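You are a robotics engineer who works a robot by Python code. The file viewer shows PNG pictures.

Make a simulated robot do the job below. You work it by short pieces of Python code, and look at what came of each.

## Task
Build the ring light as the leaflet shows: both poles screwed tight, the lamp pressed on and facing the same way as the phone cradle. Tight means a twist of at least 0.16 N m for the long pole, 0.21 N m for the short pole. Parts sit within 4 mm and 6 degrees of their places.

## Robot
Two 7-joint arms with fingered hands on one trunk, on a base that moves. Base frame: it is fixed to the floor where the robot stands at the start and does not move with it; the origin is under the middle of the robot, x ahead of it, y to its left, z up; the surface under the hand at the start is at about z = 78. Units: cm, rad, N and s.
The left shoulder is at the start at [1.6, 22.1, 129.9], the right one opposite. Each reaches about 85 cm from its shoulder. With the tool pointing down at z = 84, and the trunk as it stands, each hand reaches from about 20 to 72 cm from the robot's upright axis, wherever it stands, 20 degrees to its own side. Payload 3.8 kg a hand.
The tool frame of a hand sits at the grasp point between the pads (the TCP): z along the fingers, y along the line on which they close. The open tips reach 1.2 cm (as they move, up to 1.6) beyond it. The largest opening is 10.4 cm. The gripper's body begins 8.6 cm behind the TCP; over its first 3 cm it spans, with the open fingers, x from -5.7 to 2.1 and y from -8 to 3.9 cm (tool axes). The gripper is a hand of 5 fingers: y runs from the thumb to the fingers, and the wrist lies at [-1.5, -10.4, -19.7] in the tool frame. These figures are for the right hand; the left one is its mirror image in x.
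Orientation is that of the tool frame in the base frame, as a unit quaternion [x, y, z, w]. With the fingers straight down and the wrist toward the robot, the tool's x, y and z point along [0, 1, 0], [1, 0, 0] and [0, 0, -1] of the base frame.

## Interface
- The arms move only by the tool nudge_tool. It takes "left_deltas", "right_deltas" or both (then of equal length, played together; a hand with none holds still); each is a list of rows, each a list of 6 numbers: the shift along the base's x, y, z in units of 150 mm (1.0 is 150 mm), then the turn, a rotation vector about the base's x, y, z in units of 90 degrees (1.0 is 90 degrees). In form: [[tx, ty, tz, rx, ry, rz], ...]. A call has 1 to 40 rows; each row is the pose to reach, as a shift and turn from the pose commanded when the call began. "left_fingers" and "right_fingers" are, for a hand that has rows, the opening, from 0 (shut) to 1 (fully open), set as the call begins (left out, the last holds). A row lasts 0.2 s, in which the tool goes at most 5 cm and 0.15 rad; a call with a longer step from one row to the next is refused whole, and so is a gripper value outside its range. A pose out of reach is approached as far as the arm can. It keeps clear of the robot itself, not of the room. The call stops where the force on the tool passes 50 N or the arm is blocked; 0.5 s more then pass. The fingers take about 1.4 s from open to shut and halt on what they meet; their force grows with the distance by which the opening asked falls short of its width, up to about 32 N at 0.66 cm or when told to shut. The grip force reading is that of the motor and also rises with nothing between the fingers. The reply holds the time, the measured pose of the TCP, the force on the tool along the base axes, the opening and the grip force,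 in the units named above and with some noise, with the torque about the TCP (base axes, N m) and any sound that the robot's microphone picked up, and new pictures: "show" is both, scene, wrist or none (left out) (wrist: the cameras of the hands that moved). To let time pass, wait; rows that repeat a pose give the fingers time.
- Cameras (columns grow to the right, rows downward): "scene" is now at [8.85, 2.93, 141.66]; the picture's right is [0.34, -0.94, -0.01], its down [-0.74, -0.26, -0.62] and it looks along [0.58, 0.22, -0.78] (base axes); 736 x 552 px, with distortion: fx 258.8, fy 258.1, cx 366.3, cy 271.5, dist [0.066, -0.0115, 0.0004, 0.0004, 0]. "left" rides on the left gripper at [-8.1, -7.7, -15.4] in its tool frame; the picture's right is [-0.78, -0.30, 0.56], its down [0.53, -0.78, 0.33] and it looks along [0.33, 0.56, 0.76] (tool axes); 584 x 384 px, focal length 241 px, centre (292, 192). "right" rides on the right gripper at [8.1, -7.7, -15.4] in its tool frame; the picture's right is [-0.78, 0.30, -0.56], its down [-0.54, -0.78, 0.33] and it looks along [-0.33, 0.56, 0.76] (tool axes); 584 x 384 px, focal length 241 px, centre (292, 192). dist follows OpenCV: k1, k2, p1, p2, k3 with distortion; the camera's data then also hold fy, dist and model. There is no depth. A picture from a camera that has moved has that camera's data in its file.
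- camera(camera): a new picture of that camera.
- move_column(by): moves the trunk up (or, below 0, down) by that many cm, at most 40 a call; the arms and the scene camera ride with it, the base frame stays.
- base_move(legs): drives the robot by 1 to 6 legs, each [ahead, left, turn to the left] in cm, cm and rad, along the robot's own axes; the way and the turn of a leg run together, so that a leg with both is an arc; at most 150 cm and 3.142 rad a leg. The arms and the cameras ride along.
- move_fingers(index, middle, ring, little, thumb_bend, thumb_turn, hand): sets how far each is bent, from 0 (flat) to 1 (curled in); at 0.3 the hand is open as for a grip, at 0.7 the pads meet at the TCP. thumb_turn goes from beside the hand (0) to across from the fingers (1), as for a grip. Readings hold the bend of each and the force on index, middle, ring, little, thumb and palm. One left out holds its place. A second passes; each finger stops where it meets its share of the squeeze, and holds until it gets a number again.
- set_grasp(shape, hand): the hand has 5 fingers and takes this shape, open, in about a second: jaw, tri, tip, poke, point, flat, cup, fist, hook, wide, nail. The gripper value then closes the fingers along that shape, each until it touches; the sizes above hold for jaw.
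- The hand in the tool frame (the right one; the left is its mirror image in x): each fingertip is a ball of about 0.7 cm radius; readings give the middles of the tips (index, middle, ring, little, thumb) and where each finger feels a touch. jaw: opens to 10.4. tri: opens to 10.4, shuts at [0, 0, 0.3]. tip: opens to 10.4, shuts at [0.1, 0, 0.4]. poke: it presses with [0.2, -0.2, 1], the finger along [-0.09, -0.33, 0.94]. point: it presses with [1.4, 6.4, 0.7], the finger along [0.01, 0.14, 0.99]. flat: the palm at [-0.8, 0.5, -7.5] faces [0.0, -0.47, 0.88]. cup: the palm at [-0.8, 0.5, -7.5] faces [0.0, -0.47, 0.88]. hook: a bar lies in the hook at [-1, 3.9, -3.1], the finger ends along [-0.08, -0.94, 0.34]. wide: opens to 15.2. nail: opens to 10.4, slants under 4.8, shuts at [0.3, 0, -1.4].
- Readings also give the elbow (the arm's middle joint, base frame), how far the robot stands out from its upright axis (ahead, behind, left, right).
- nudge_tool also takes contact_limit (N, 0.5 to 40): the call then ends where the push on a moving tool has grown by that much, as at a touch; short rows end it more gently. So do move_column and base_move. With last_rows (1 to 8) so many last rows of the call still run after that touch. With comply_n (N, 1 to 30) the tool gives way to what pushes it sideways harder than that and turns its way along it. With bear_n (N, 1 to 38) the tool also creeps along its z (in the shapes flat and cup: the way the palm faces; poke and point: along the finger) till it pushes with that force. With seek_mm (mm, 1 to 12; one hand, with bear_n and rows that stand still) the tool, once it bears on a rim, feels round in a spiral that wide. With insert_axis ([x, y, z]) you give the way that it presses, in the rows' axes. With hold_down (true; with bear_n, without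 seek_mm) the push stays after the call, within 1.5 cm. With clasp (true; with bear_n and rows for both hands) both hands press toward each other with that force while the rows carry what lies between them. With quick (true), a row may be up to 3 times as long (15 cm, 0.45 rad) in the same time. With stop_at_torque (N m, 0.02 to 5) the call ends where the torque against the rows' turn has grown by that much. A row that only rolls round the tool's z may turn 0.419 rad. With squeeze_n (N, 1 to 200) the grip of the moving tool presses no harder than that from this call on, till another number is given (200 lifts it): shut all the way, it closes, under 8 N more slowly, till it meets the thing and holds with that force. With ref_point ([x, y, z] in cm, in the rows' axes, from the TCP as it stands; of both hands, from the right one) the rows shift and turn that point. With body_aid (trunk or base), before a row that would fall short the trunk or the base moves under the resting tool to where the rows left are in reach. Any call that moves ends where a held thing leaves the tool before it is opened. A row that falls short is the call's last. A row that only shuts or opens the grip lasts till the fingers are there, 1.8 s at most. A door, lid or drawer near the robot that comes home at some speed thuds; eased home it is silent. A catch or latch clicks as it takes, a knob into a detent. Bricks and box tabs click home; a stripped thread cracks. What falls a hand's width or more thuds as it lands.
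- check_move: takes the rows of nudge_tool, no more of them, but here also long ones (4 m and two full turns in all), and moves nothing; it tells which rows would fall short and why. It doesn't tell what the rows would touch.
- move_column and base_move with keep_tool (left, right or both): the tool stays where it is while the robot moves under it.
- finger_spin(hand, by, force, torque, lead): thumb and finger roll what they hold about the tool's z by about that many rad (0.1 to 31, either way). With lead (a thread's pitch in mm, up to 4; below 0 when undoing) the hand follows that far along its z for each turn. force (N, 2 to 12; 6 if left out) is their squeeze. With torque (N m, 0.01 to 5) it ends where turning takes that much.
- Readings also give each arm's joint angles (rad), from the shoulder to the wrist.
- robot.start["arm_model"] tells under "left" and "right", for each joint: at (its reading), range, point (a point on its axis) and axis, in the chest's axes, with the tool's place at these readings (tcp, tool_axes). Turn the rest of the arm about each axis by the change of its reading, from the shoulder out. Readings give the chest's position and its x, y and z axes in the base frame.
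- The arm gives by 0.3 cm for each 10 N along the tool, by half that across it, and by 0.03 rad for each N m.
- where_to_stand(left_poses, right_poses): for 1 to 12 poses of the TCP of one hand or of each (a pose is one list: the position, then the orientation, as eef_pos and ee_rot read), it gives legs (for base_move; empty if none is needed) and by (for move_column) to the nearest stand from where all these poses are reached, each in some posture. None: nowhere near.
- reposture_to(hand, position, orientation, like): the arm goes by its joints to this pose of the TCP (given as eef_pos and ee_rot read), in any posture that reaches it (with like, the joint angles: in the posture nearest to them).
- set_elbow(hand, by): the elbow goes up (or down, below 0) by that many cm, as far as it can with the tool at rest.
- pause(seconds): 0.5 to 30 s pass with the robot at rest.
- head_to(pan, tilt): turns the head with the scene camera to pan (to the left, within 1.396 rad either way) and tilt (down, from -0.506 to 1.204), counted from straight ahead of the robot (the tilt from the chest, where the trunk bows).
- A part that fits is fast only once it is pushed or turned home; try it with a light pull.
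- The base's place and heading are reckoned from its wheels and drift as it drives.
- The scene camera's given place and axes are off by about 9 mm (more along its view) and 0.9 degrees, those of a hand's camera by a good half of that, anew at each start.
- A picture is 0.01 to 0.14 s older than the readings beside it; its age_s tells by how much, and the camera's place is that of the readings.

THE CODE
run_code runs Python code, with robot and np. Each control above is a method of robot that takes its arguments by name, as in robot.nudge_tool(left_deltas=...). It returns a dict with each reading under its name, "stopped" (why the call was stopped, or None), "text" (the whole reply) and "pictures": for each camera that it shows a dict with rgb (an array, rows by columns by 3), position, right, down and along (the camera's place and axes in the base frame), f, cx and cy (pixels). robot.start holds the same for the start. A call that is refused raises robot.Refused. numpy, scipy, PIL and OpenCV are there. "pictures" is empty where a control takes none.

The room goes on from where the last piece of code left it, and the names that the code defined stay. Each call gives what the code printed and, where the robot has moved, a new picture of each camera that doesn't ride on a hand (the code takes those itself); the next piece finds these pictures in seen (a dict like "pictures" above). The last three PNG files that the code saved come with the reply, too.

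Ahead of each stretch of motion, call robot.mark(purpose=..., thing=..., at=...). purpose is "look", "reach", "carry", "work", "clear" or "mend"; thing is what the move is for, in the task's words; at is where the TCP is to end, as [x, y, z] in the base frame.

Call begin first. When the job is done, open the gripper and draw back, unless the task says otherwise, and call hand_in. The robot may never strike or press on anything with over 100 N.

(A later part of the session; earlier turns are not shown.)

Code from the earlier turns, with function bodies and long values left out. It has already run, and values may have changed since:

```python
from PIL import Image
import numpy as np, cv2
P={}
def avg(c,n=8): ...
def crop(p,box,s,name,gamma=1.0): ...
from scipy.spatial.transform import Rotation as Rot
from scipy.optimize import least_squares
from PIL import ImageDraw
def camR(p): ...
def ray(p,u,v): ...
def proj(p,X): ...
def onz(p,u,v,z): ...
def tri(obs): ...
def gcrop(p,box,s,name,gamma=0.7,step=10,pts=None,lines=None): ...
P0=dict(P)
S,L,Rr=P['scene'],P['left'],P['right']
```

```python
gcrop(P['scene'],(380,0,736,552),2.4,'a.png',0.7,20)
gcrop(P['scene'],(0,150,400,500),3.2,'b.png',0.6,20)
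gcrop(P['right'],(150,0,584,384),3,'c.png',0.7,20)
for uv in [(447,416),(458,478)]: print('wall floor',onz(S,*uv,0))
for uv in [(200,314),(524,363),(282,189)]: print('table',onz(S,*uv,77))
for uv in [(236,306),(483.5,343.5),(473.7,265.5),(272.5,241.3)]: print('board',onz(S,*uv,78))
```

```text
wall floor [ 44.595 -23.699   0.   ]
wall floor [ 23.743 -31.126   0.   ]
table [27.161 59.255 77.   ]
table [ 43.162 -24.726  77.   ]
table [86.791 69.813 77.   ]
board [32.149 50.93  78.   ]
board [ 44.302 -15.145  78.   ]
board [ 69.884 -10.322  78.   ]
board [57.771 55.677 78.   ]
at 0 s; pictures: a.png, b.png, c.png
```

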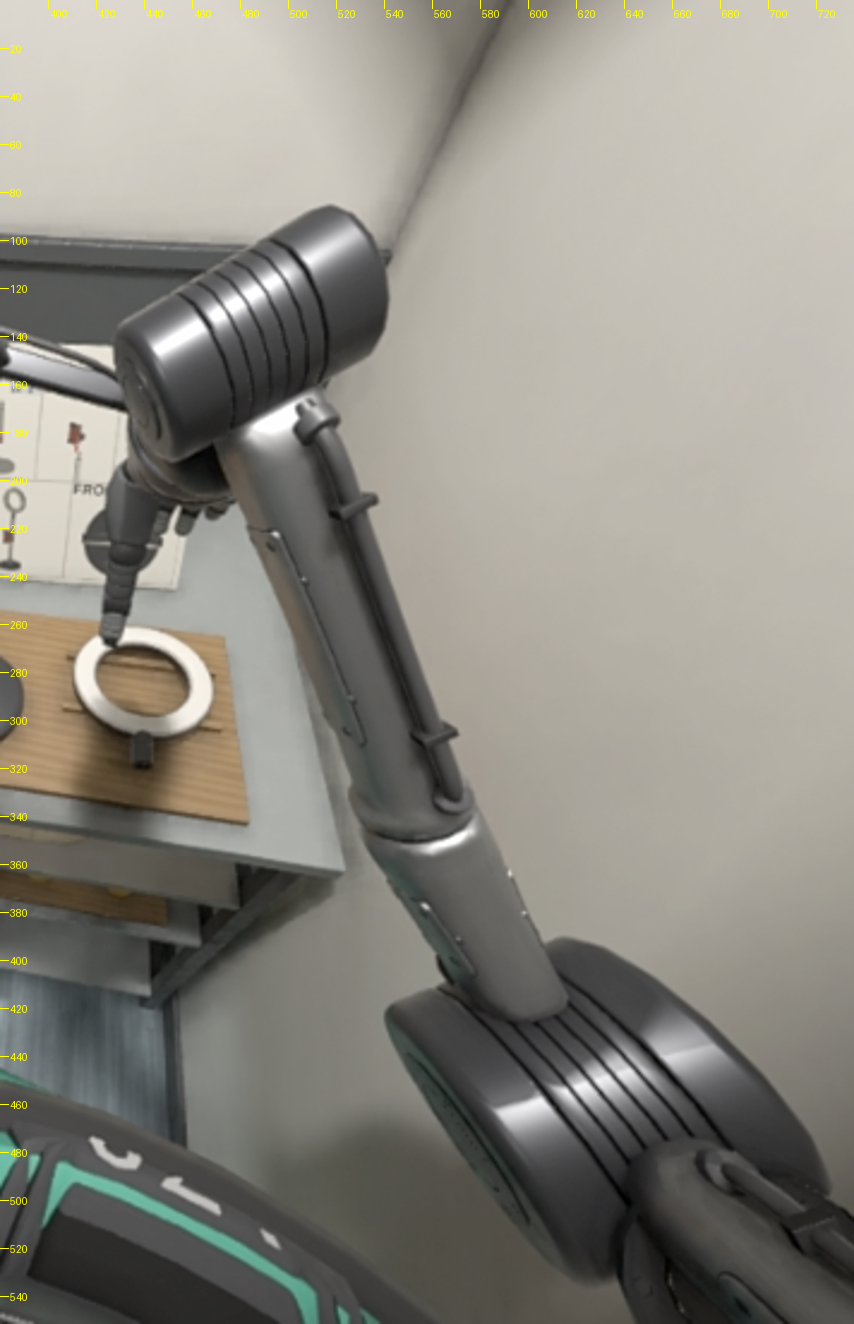

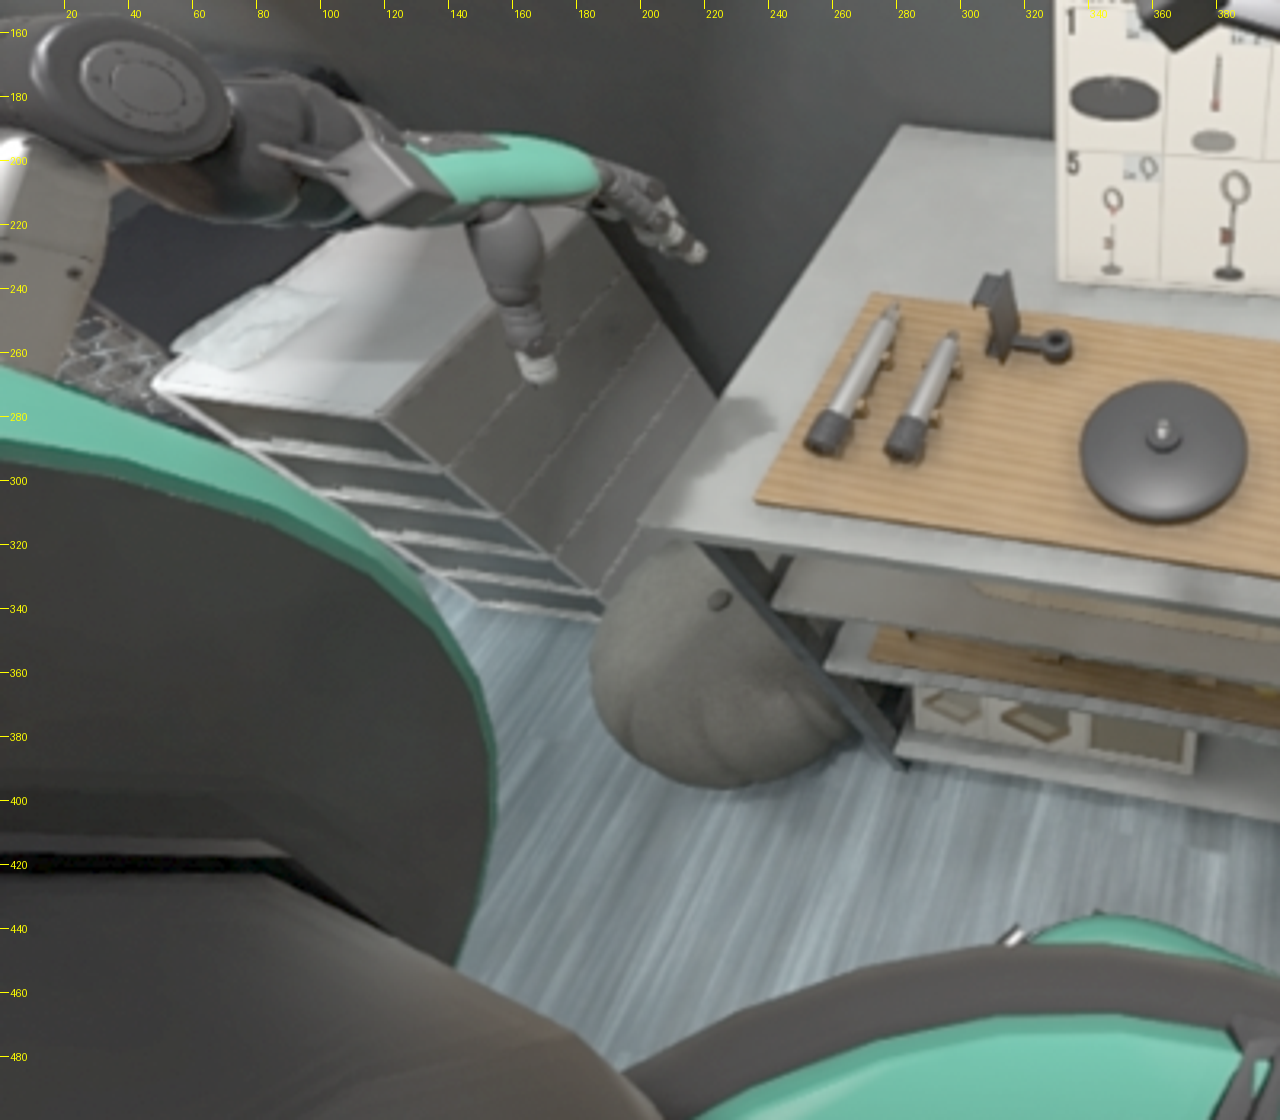

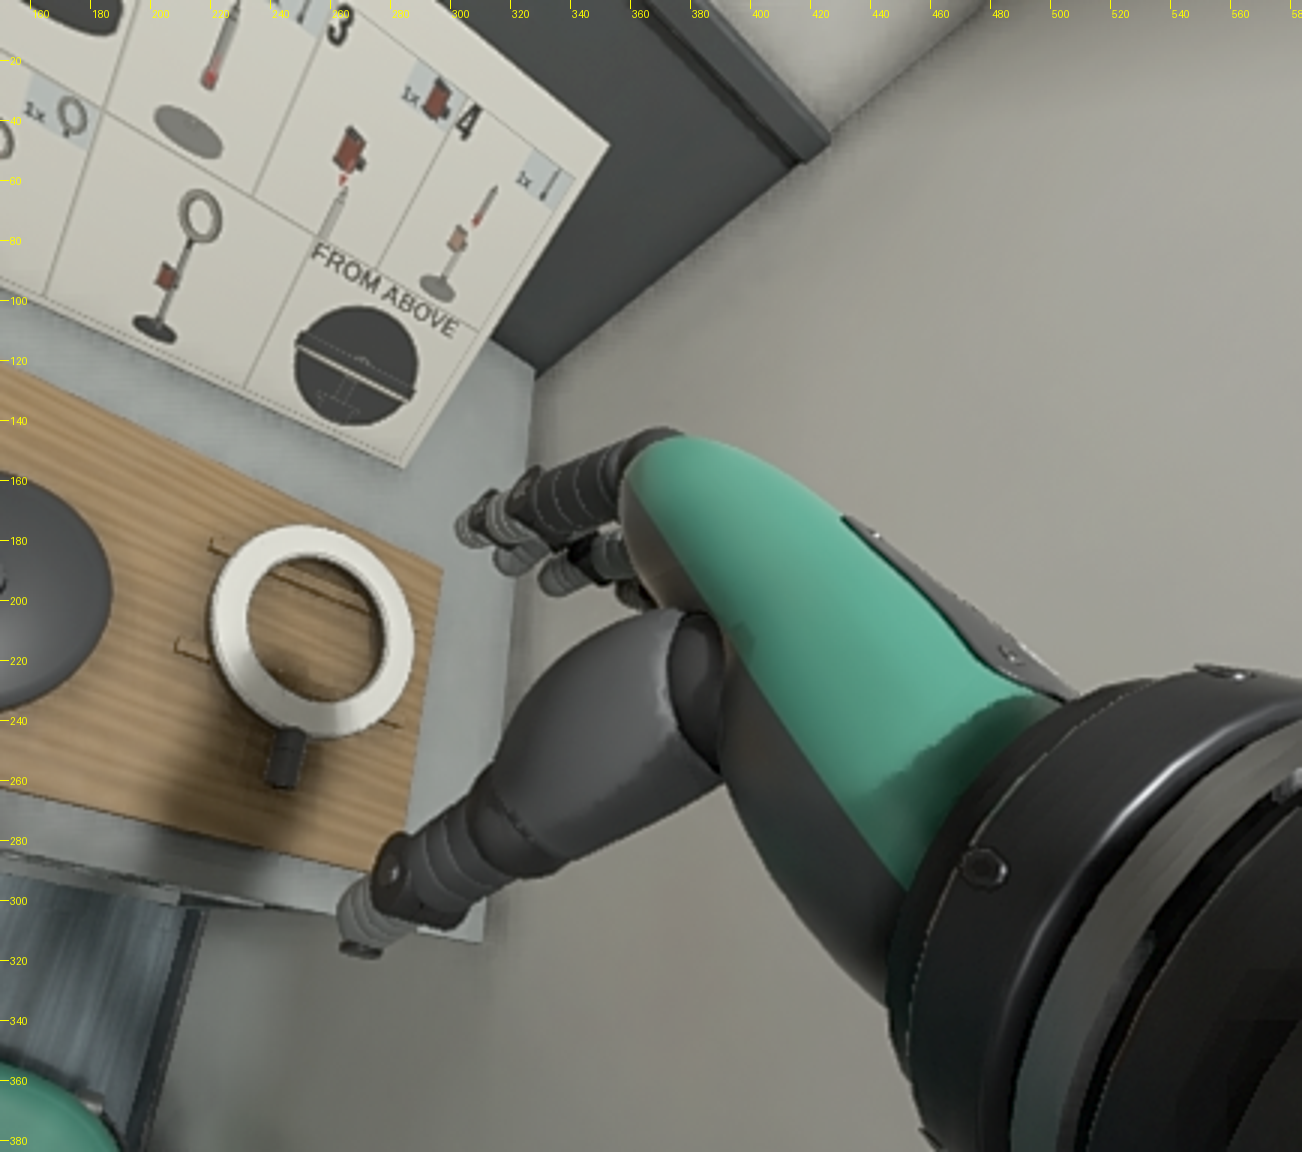

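```python
AM=robot.start['arm_model']
def fk_chest(h,q):
    m=AM[h]; R=np.eye(3); t=np.zeros(3); pts=[]
    for i in range(7):
        a=np.array(m['axis'][i]); a/=np.linalg.norm(a); p=np.array(m['point'][i])
        pts.append(R@p+t)
        Ri=Rot.from_rotvec(a*(q[i]-m['at'][i])).as_matrix()
        t=t+R@(p-Ri@p); R=R@Ri
    return R@np.array(m['tcp'])+t, R@np.array(m['tool_axes']).T, np.array(pts)
def Rz(d): return Rot.from_euler('z',d,degrees=True).as_matrix()
def Ry(d): return Rot.from_euler('y',d,degrees=True).as_matrix()
def Rx(d): return Rot.from_euler('x',d,degrees=True).as_matrix()
DOWN=np.array([[0,1,0],[1,0,0],[0,0,-1.]]).T
def ik(h,pos,R,chest,chR,q0,w=0.3):
    rg=np.array(AM[h]['range']); pc=chR.T@(np.array(pos)-chest); Rc=chR.T@R
    def f(q):
        p,Rq,_=fk_chest(h,q)
        return np.r_[p-pc,30*Rot.from_matrix(Rq@Rc.T).as_rotvec(),w*(q-q0)]
    s=least_squares(f,np.clip(q0,rg[:,0]+1e-3,rg[:,1]-1e-3),bounds=(rg[:,0],rg[:,1]))
    p,Rq,pts=fk_chest(h,s.x)
    return s.x,np.linalg.norm(s.fun[:6]),pts@chR.T+chest
qL=np.array(AM['left']['at']); qR=np.array(AM['right']['at'])
chR=np.array(robot.start['chest axes']).T
# table frame
for v0,dz in [(18,0),(18,8)]:
    ch=np.array([-2.3,v0,129.9+dz]); print('v0',v0,'dz',dz)
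    T=[('left','pick long',[54,40,80],Rz(90)@DOWN),
       ('left','pick short',[54,32.6,80],Rz(90)@DOWN),
       ('left','side 0',[52.4,9.4,90],Ry(-90)@Rz(90)@DOWN),
       ('left','side -30',[52.4,9.4,90],Rz(-30)@Ry(-90)@Rz(90)@DOWN),
       ('left','side -90',[52.4,9.4,90],Rz(-90)@Ry(-90)@Rz(90)@DOWN),
       ('left','side hi -30',[52.4,9.4,107],Rz(-30)@Ry(-90)@Rz(90)@DOWN),
       ('left','side hi -90',[52.4,9.4,107],Rz(-90)@Ry(-90)@Rz(90)@DOWN),
       ('right','lamp pick',[58,-13,80],Rz(-90)@DOWN),
       ('right','lamp put',[52.4,9.4,115],Ry(-90)@Rz(-90)@DOWN),
       ('right','lamp put40',[52.4,9.4,115],Rz(40)@Ry(-90)@Rz(-90)@DOWN)]
    for z in (96,111,118):
        for yaw in (-30,0,30,60,90): T.append(('right',f'top {z} {yaw}',[52.4,9.4,z],Rz(yaw)@DOWN))
    for h,n,p,R in T:
        q0=qL if h=='left' else qL*np.array([1,1,-1,1,-1,1,-1])
        q,e,pts=ik(h,p,R,ch,chR,q0)
        print(h,n,'err %.2f'%e,q.round(2),'elbow',pts[3].round(0))
r=robot.check_move(left_deltas=[[1,0,-1,0,0,1]])
print(r['text'])
```

```text
v0 18 dz 0
left pick long err 0.03 [ 0.67 -0.09 -0.25  0.74 -0.54 -1.57  1.87] elbow [ 22.  37. 108.]
left pick short err 0.07 [ 0.81 -0.22 -0.34  0.48 -0.5  -1.55  2.03] elbow [ 24.  33. 112.]
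left side 0 err 3.62 [ 0.65 -0.4  -1.51  0.49  2.37  1.66  0.51] elbow [ 17.  26. 109.]
left side -30 err 0.04 [ 0.1  -0.4  -0.4   0.91  0.8   0.81  0.56] elbow [  7.  28. 104.]
left side -90 err 0.02 [ 0.36 -0.4   0.41  0.87  1.32 -1.03 -0.53] elbow [ 13.  30. 105.]
left side hi -30 err 0.02 [-0.06 -0.4  -0.56  1.58  1.38  0.65 -0.24] elbow [  2.  27. 103.]
left side hi -90 err 0.00 [ 0.19 -0.4   0.05  1.56  1.07 -0.98  0.16] elbow [  9.  29. 104.]
right lamp pick err 0.27 [ 0.95  0.   -0.2   0.27 -0.5  -1.3   1.85] elbow [ 27.  -4. 115.]
right lamp put err 0.01 [ 0.24 -0.03 -0.71  1.84 -1.37 -1.43  2.69] elbow [ 10.  -1. 102.]
right lamp put40 err 0.01 [-0.15 -0.3  -0.17  2.17 -0.15 -0.45  1.39] elbow [ -0.   5. 102.]
right top 96 -30 err 0.01 [ 0.36 -0.19 -0.34  1.64 -0.55 -1.58  0.76] elbow [ 14.   2. 104.]
right top 96 0 err 0.01 [ 0.34 -0.01 -0.33  1.75 -0.12 -1.45  0.33] elbow [ 13.  -3. 103.]
right top 96 30 err 0.01 [ 0.4   0.13 -0.3   1.71  0.36 -1.39 -0.16] elbow [ 15.  -7. 104.]
right top 96 60 err 0.01 [ 0.51  0.11 -0.21  1.52  0.66 -1.51 -0.75] elbow [ 18.  -7. 105.]
right top 96 90 err 0.02 [ 0.68  0.02 -0.12  1.23  0.75 -1.75 -1.3 ] elbow [ 22.  -4. 109.]
right top 111 -30 err 0.01 [ 0.62 -0.3  -0.29  1.74 -0.6  -1.9   0.57] elbow [ 20.   5. 109.]
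right top 111 0 err 0.01 [ 0.6  -0.15 -0.25  1.85 -0.17 -1.82  0.2 ] elbow [ 20.   1. 107.]
right top 111 30 err 0.01 [ 0.65 -0.01 -0.19  1.81  0.31 -1.79 -0.16] elbow [ 21.  -3. 108.]
right top 111 60 err 0.01 [ 0.75  0.03 -0.13  1.63  0.64 -1.85 -0.61] elbow [ 23.  -5. 110.]
right top 111 90 err 0.01 [ 0.9   0.01 -0.1   1.34  0.82 -2.01 -1.07] elbow [ 26.  -4. 113.]
right top 118 -30 err 0.01 [ 0.79 -0.36 -0.23  1.71 -0.66 -2.01  0.47] elbow [ 23.   7. 112.]
right top 118 0 err 0.01 [ 0.78 -0.21 -0.21  1.82 -0.19 -1.97  0.16] elbow [ 23.   2. 111.]
right top 118 30 err 0.01 [ 0.82 -0.08 -0.14  1.78  0.28 -1.94 -0.16] elbow [ 25.  -1. 112.]
right top 118 60 err 0.01 [ 0.91 -0.02 -0.08  1.6   0.63 -1.99 -0.56] elbow [ 26.  -3. 114.]
right top 118 90 err 0.02 [ 1.07  0.11 -0.23  1.31  1.04 -2.01 -0.91] elbow [ 28.  -7. 118.]
v0 18 dz 8
left pick long err 1.78 [ 0.84 -0.12 -0.39  0.2  -0.42 -1.24  2.09] elbow [ 25.  35. 120.]
left pick short err 3.11 [ 0.84 -0.23 -0.43  0.2  -0.42 -1.29  2.17] elbow [ 24.  32. 121.]
left side 0 err 7.51 [ 0.57 -0.4  -1.51  0.38  2.34  1.53  0.62] elbow [ 15.  26. 116.]
left side -30 err 1.68 [ 0.45 -0.4  -0.73  0.23  1.11  1.09  0.86] elbow [ 14.  27. 115.]
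left side -90 err 1.94 [ 0.64 -0.26  0.88  0.2   1.2  -1.03 -0.99] elbow [ 20.  35. 115.]
left side hi -30 err 0.02 [-0.04 -0.4  -0.47  1.34  1.06  0.65  0.16] elbow [  3.  27. 111.]
left side hi -90 err 0.01 [ 0.21 -0.4   0.16  1.31  1.22 -0.97 -0.13] elbow [ 10.  29. 112.]
right lamp pick err 3.84 [ 0.87  0.01 -0.22  0.2  -0.51 -1.12  1.95] elbow [ 26.  -4. 121.]
right lamp put err 0.02 [ 0.2   0.03 -0.76  1.67 -1.39 -1.43  2.93] elbow [  9.  -3. 109.]
right lamp put40 err 0.01 [-0.22 -0.26 -0.12  1.99 -0.05 -0.2   1.33] elbow [ -2.   4. 110.]
right top 96 -30 err 0.01 [ 0.3  -0.15 -0.36  1.49 -0.54 -1.39  0.89] elbow [ 12.   1. 111.]
right top 96 0 err 0.01 [ 0.28  0.04 -0.38  1.6  -0.12 -1.23  0.4 ] elbow [ 12.  -4. 110.]
right top 96 30 err 0.01 [ 0.34  0.17 -0.37  1.56  0.38 -1.16 -0.16] elbow [ 13.  -8. 111.]
right top 96 60 err 0.02 [ 0.45  0.11 -0.23  1.37  0.68 -1.32 -0.85] elbow [ 16.  -7. 112.]
right top 96 90 err 0.02 [ 0.64  0.   -0.11  1.04  0.71 -1.58 -1.44] elbow [ 21.  -4. 116.]
right top 111 -30 err 0.01 [ 0.46 -0.24 -0.32  1.72 -0.57 -1.73  0.66] elbow [ 16.   4. 114.]
right top 111 0 err 0.01 [ 0.44 -0.08 -0.29  1.83 -0.14 -1.63  0.26] elbow [ 16.  -1. 112.]
right top 111 30 err 0.01 [ 0.49  0.07 -0.25  1.79  0.34 -1.58 -0.16] elbow [ 18.  -5. 113.]
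right top 111 60 err 0.01 [ 0.6   0.08 -0.17  1.6   0.66 -1.68 -0.67] elbow [ 20.  -6. 115.]
right top 111 90 err 0.01 [ 0.76  0.01 -0.1   1.31  0.76 -1.89 -1.19] elbow [ 24.  -4. 118.]
right top 118 -30 err 0.01 [ 0.6  -0.29 -0.29  1.74 -0.6  -1.88  0.58] elbow [ 19.   5. 116.]
right top 118 0 err 0.01 [ 0.58 -0.14 -0.25  1.85 -0.16 -1.8   0.21] elbow [ 19.   1. 115.]
right top 118 30 err 0.01 [ 0.63  0.   -0.2   1.81  0.31 -1.77 -0.16] elbow [ 21.  -4. 115.]
right top 118 60 err 0.01 [ 0.73  0.03 -0.13  1.63  0.64 -1.83 -0.61] elbow [ 23.  -5. 117.]
right top 118 90 err 0.01 [ 0.88 -0.02 -0.07  1.34  0.78 -2.01 -1.1 ] elbow [ 26.  -3. 121.]
every row is in reach
left fingertips at the last pose, as now bent (base frame): [[48.5, 55.7, 87.4], [46.8, 55.8, 87.3], [45.1, 55.9, 87.7], [43.6, 55.6, 89.6], [47.9, 44.0, 87.5]]
at 0 s; pictures: scene
```

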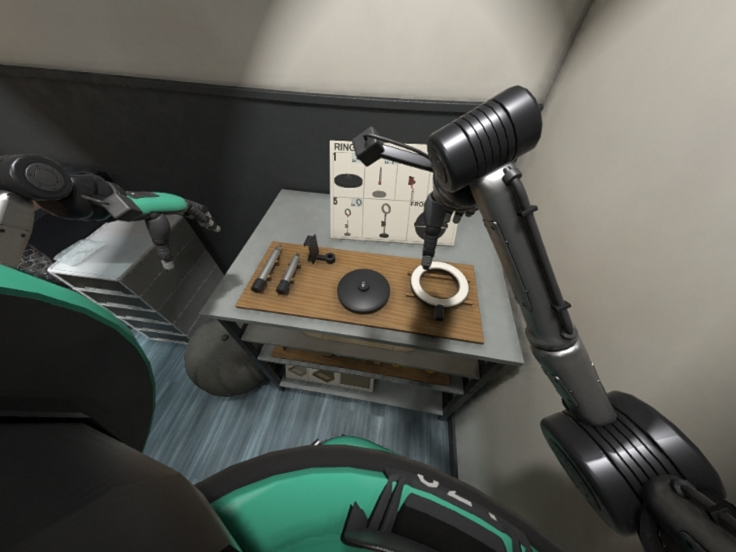

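```python
def brief(r,hs=('left','right')):
    print('t',r['time_s'],'stopped:',r['stopped'])
    for h in hs:
        print(' ',h,'pos',r[h+'_eef_pos'],'q',r[h+'_ee_rot'],'F',r[h+'_wrist_force'],'T',r[h+'_torque'],'gap',r[h+'_finger_gap'],'grip',r[h+'_grip_force'])
        print('    joints',r[h+'_joint angles'],'elbow',r[h+'_elbow'],'ff',r[h+'_finger forces'])
robot.mark(purpose='reach',thing='stand in front of the ring light parts',at=[32.8,49.8,102.6])
r=robot.base_move(legs=[[0.9,12.1,0.183]],keep_tool='both')
print(r['text'])
```

```text
time_s: 2.9
left_eef_pos: [32.78, 49.93, 102.82]
left_ee_rot: [0.704, 0.71, -0.001, 0.002]
left_wrist_force: [0.3, -0.9, -0.3]
left_torque: [-0.01, 0.02, 0.0]
left_finger_gap: 10.39
left_grip_force: 0.0
left_shape: jaw
left_bend: [0.3, 0.3, 0.3, 0.3, 0.3, 0.97]
left_finger forces: [0.0, 0.0, 0.0, 0.1, 0.0, 0.0]
left_fingertips: [[-0.63, 5.74, 0.3], [1.09, 5.92, 0.33], [2.8, 5.91, 0.0], [4.31, 5.75, -1.96], [0.01, -5.88, 0.16]]
left_joint angles: [-0.154, 0.719, 0.264, 2.283, 0.789, -1.433, 0.133]
left_elbow: [-7.38, 53.13, 108.03]
right_eef_pos: [42.91, 4.6, 111.02]
right_ee_rot: [0.704, 0.71, 0.001, 0.0]
right_wrist_force: [-0.2, 0.2, 0.0]
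right_torque: [0.01, -0.01, -0.03]
right_finger_gap: 10.39
right_grip_force: 0.0
right_shape: jaw
right_bend: [0.3, 0.3, 0.3, 0.3, 0.3, 0.97]
right_finger forces: [0.0, 0.0, 0.1, 0.0, 0.1, 0.0]
right_fingertips: [[0.63, 5.77, 0.26], [-1.11, 5.97, 0.43], [-2.77, 5.93, -0.05], [-4.31, 5.66, -1.91], [0.03, -5.88, 0.23]]
right_joint angles: [0.304, -0.169, -0.208, 2.349, -0.372, -2.011, 0.122]
right_elbow: [15.24, -2.02, 102.79]
trunk travel left (down, up): [-37.0, 8.7]
robot x, y, heading: [-0.06, 12.2, 0.19]
stands out: [48.4, 33.6, 49.5, 34.0]
chest position: [-2.49, 11.46, 130.0]
chest axes: [[0.9818, 0.1885, -0.0219], [-0.1886, 0.9821, -0.0003], [0.0214, 0.0045, 0.9998]]
head pan, tilt: [0.351, 0.88]
at 3 s; pictures: scene
```

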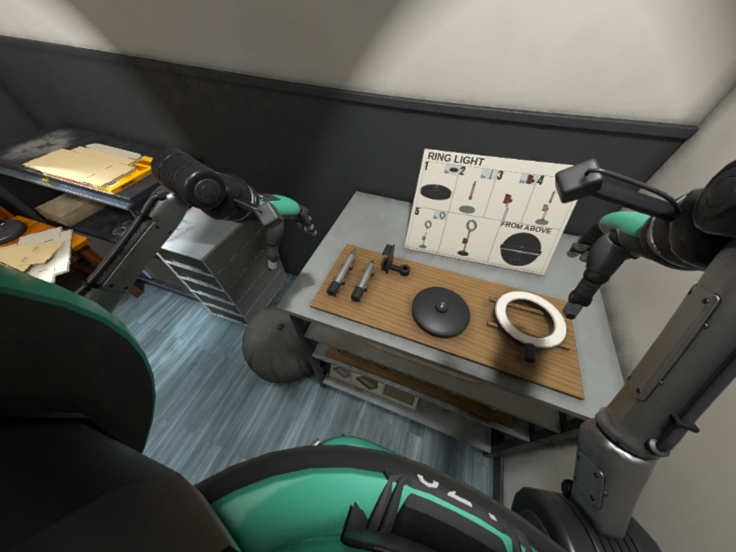

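```python
def snap(cs=('scene','left','right'),n=6):
    out={}
    for c in cs:
        ims=[];ps=[]
        for i in range(n):
            r=robot.camera(camera=c); p=r['pictures'][c]; ims.append(p['rgb'].astype(float)); ps.append(p)
        p=dict(p); p['rgb']=np.clip(np.mean(ims,0).round(),0,255).astype(np.uint8)
        for k in ('position','right','down','along'): p[k]=np.mean([x[k] for x in ps],0)
        p['cam']=c; out[c]=p
    out['r']=r
    return out
P1=snap(n=8)
for c in P0: P0[c]['cam']=c
print(P1['r'].keys())
gcrop(P1['scene'],(395,140,585,285),7,'a.png',1.0)
gcrop(P1['scene'],(300,230,480,345),8,'b.png',0.7)
gcrop(P1['scene'],(470,270,630,420),7,'c.png',0.7)
```

```text
dict_keys(['stopped', 'text', 'taken', 'pictures'])
at 3 s; pictures: a.png, b.png, c.png
```

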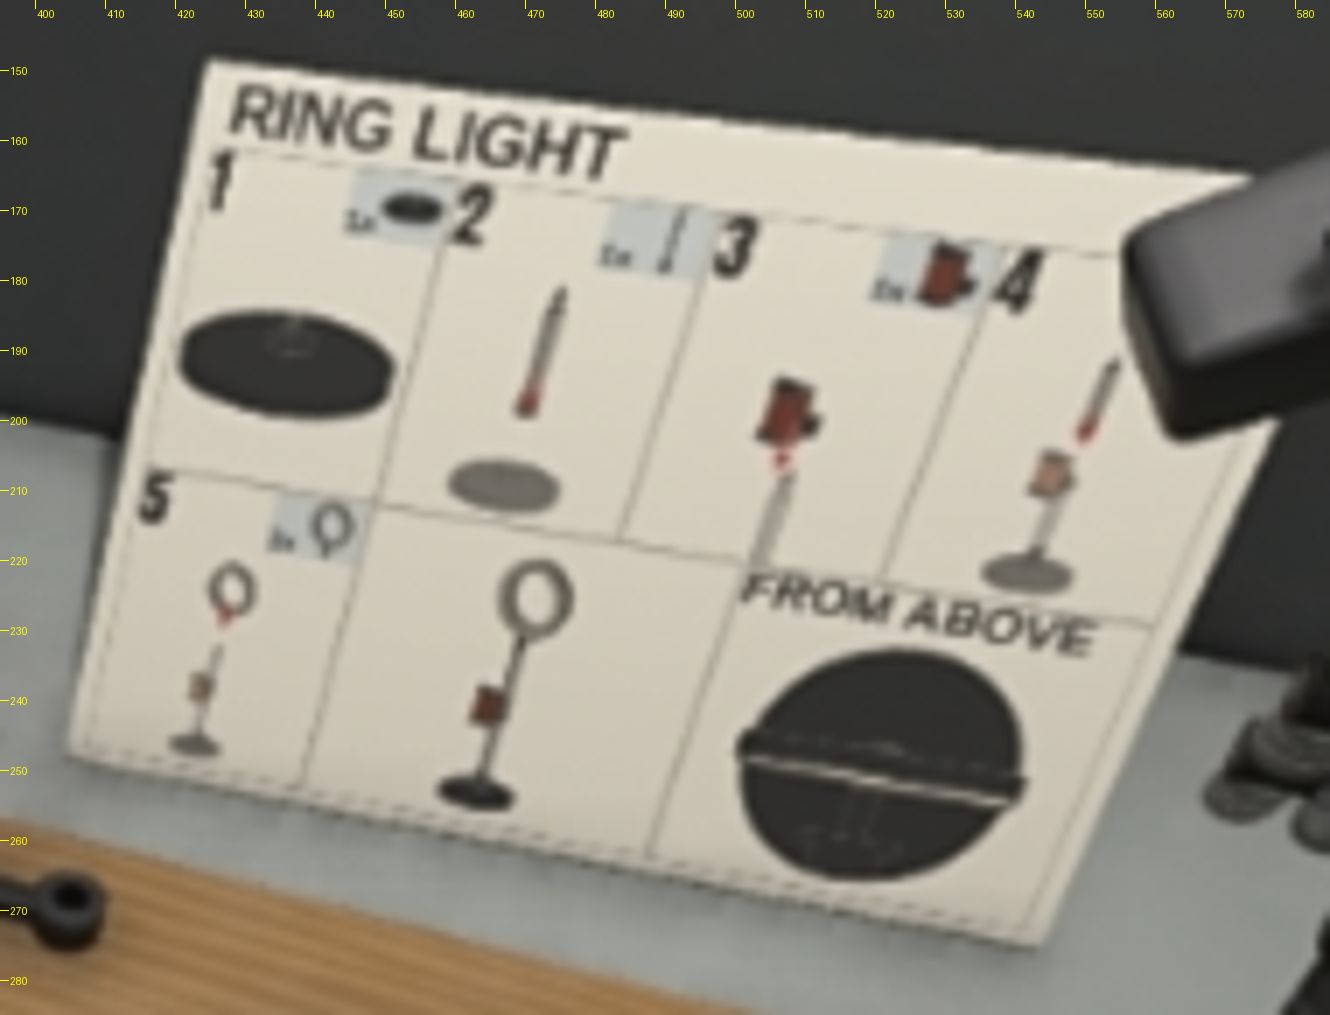

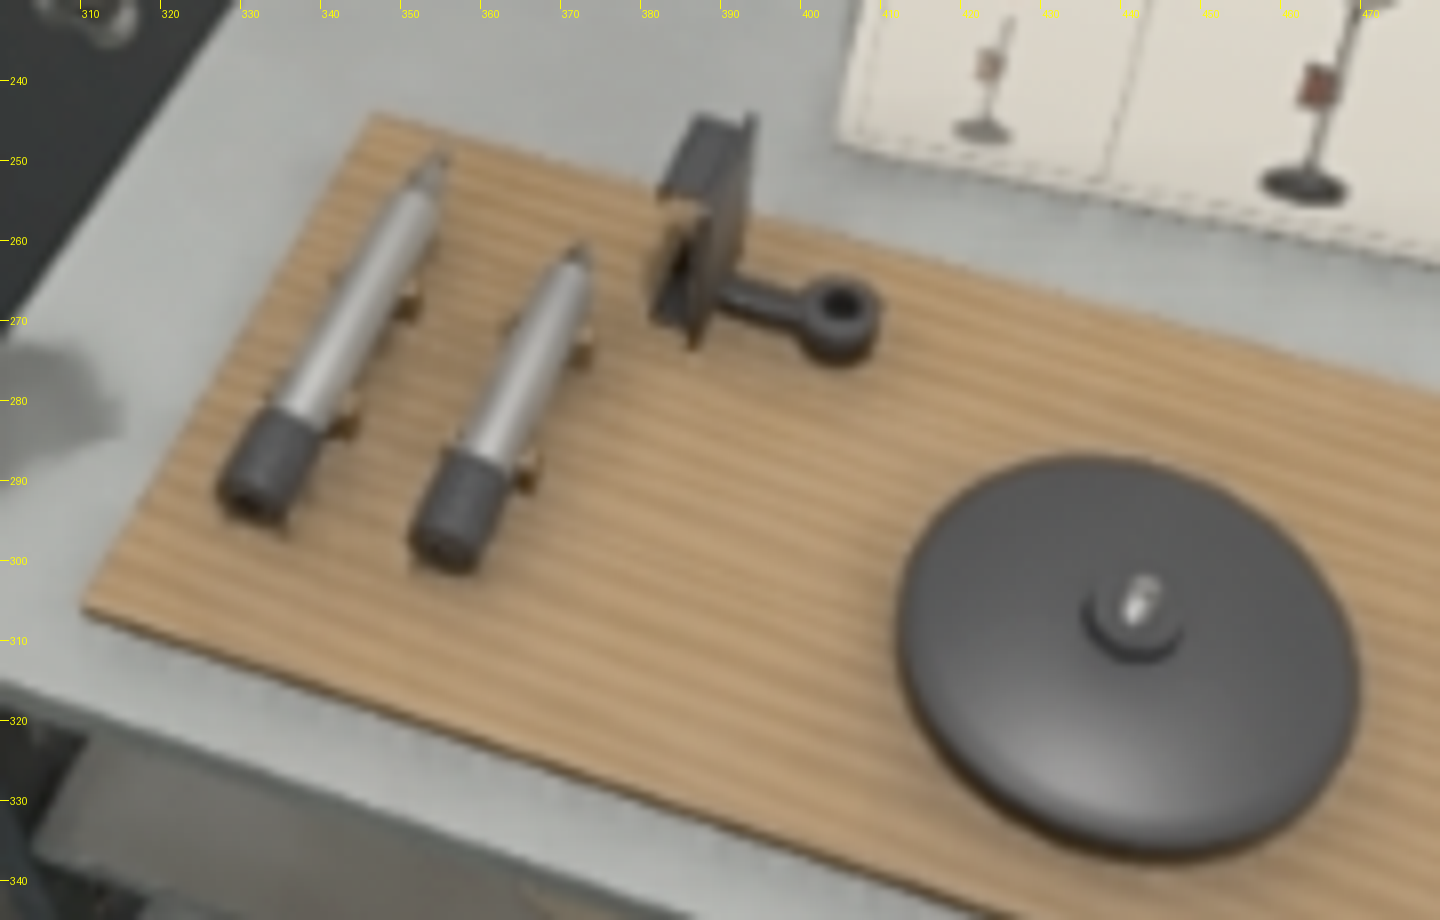

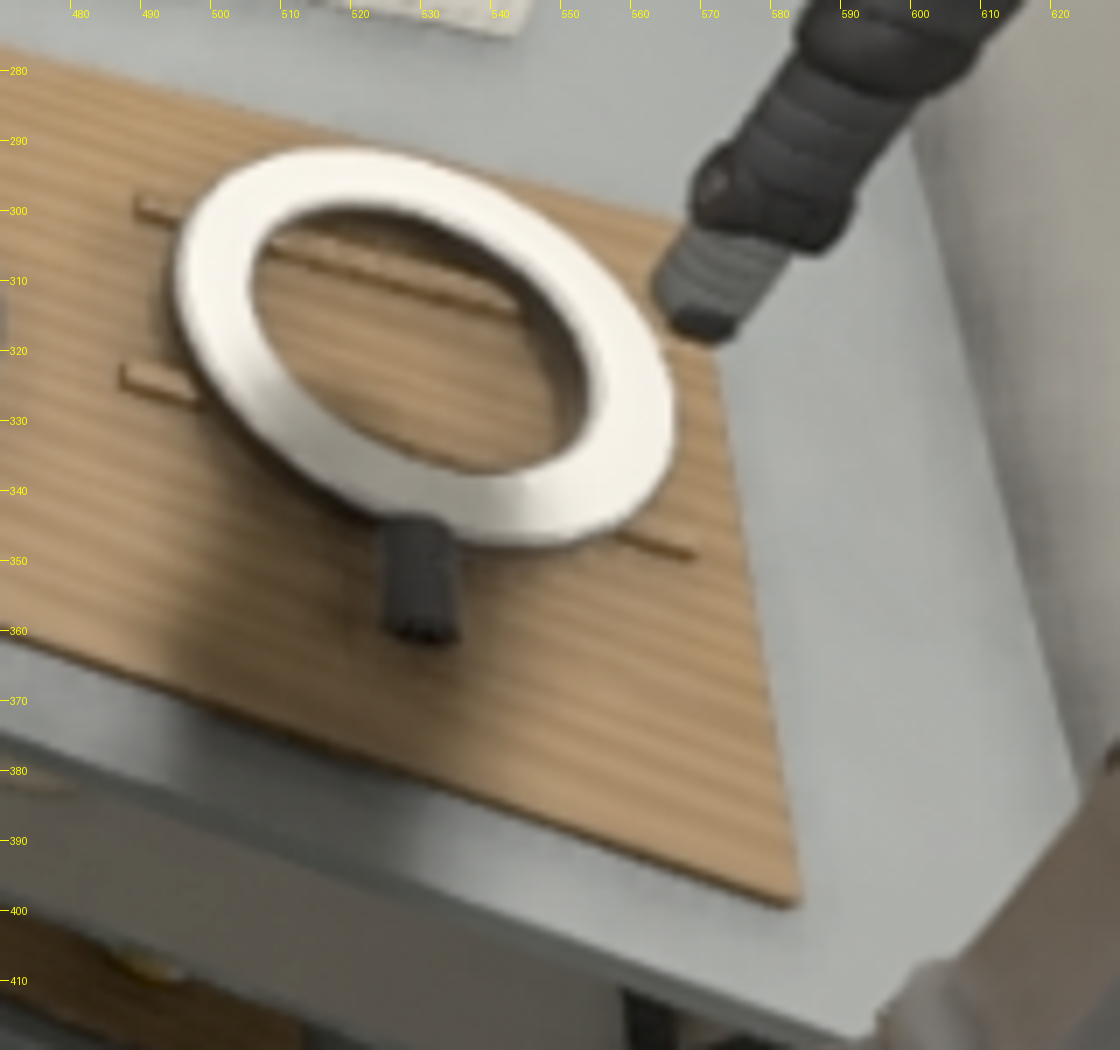

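```python
gcrop(P1['left'],(220,0,440,200),6,'a.png',0.7)
gcrop(P1['left'],(330,0,584,330),3.6,'b.png',0.7)
gcrop(P1['right'],(0,0,360,320),4,'c.png',0.7)
```

```text
at 3 s; pictures: a.png, b.png, c.png
```

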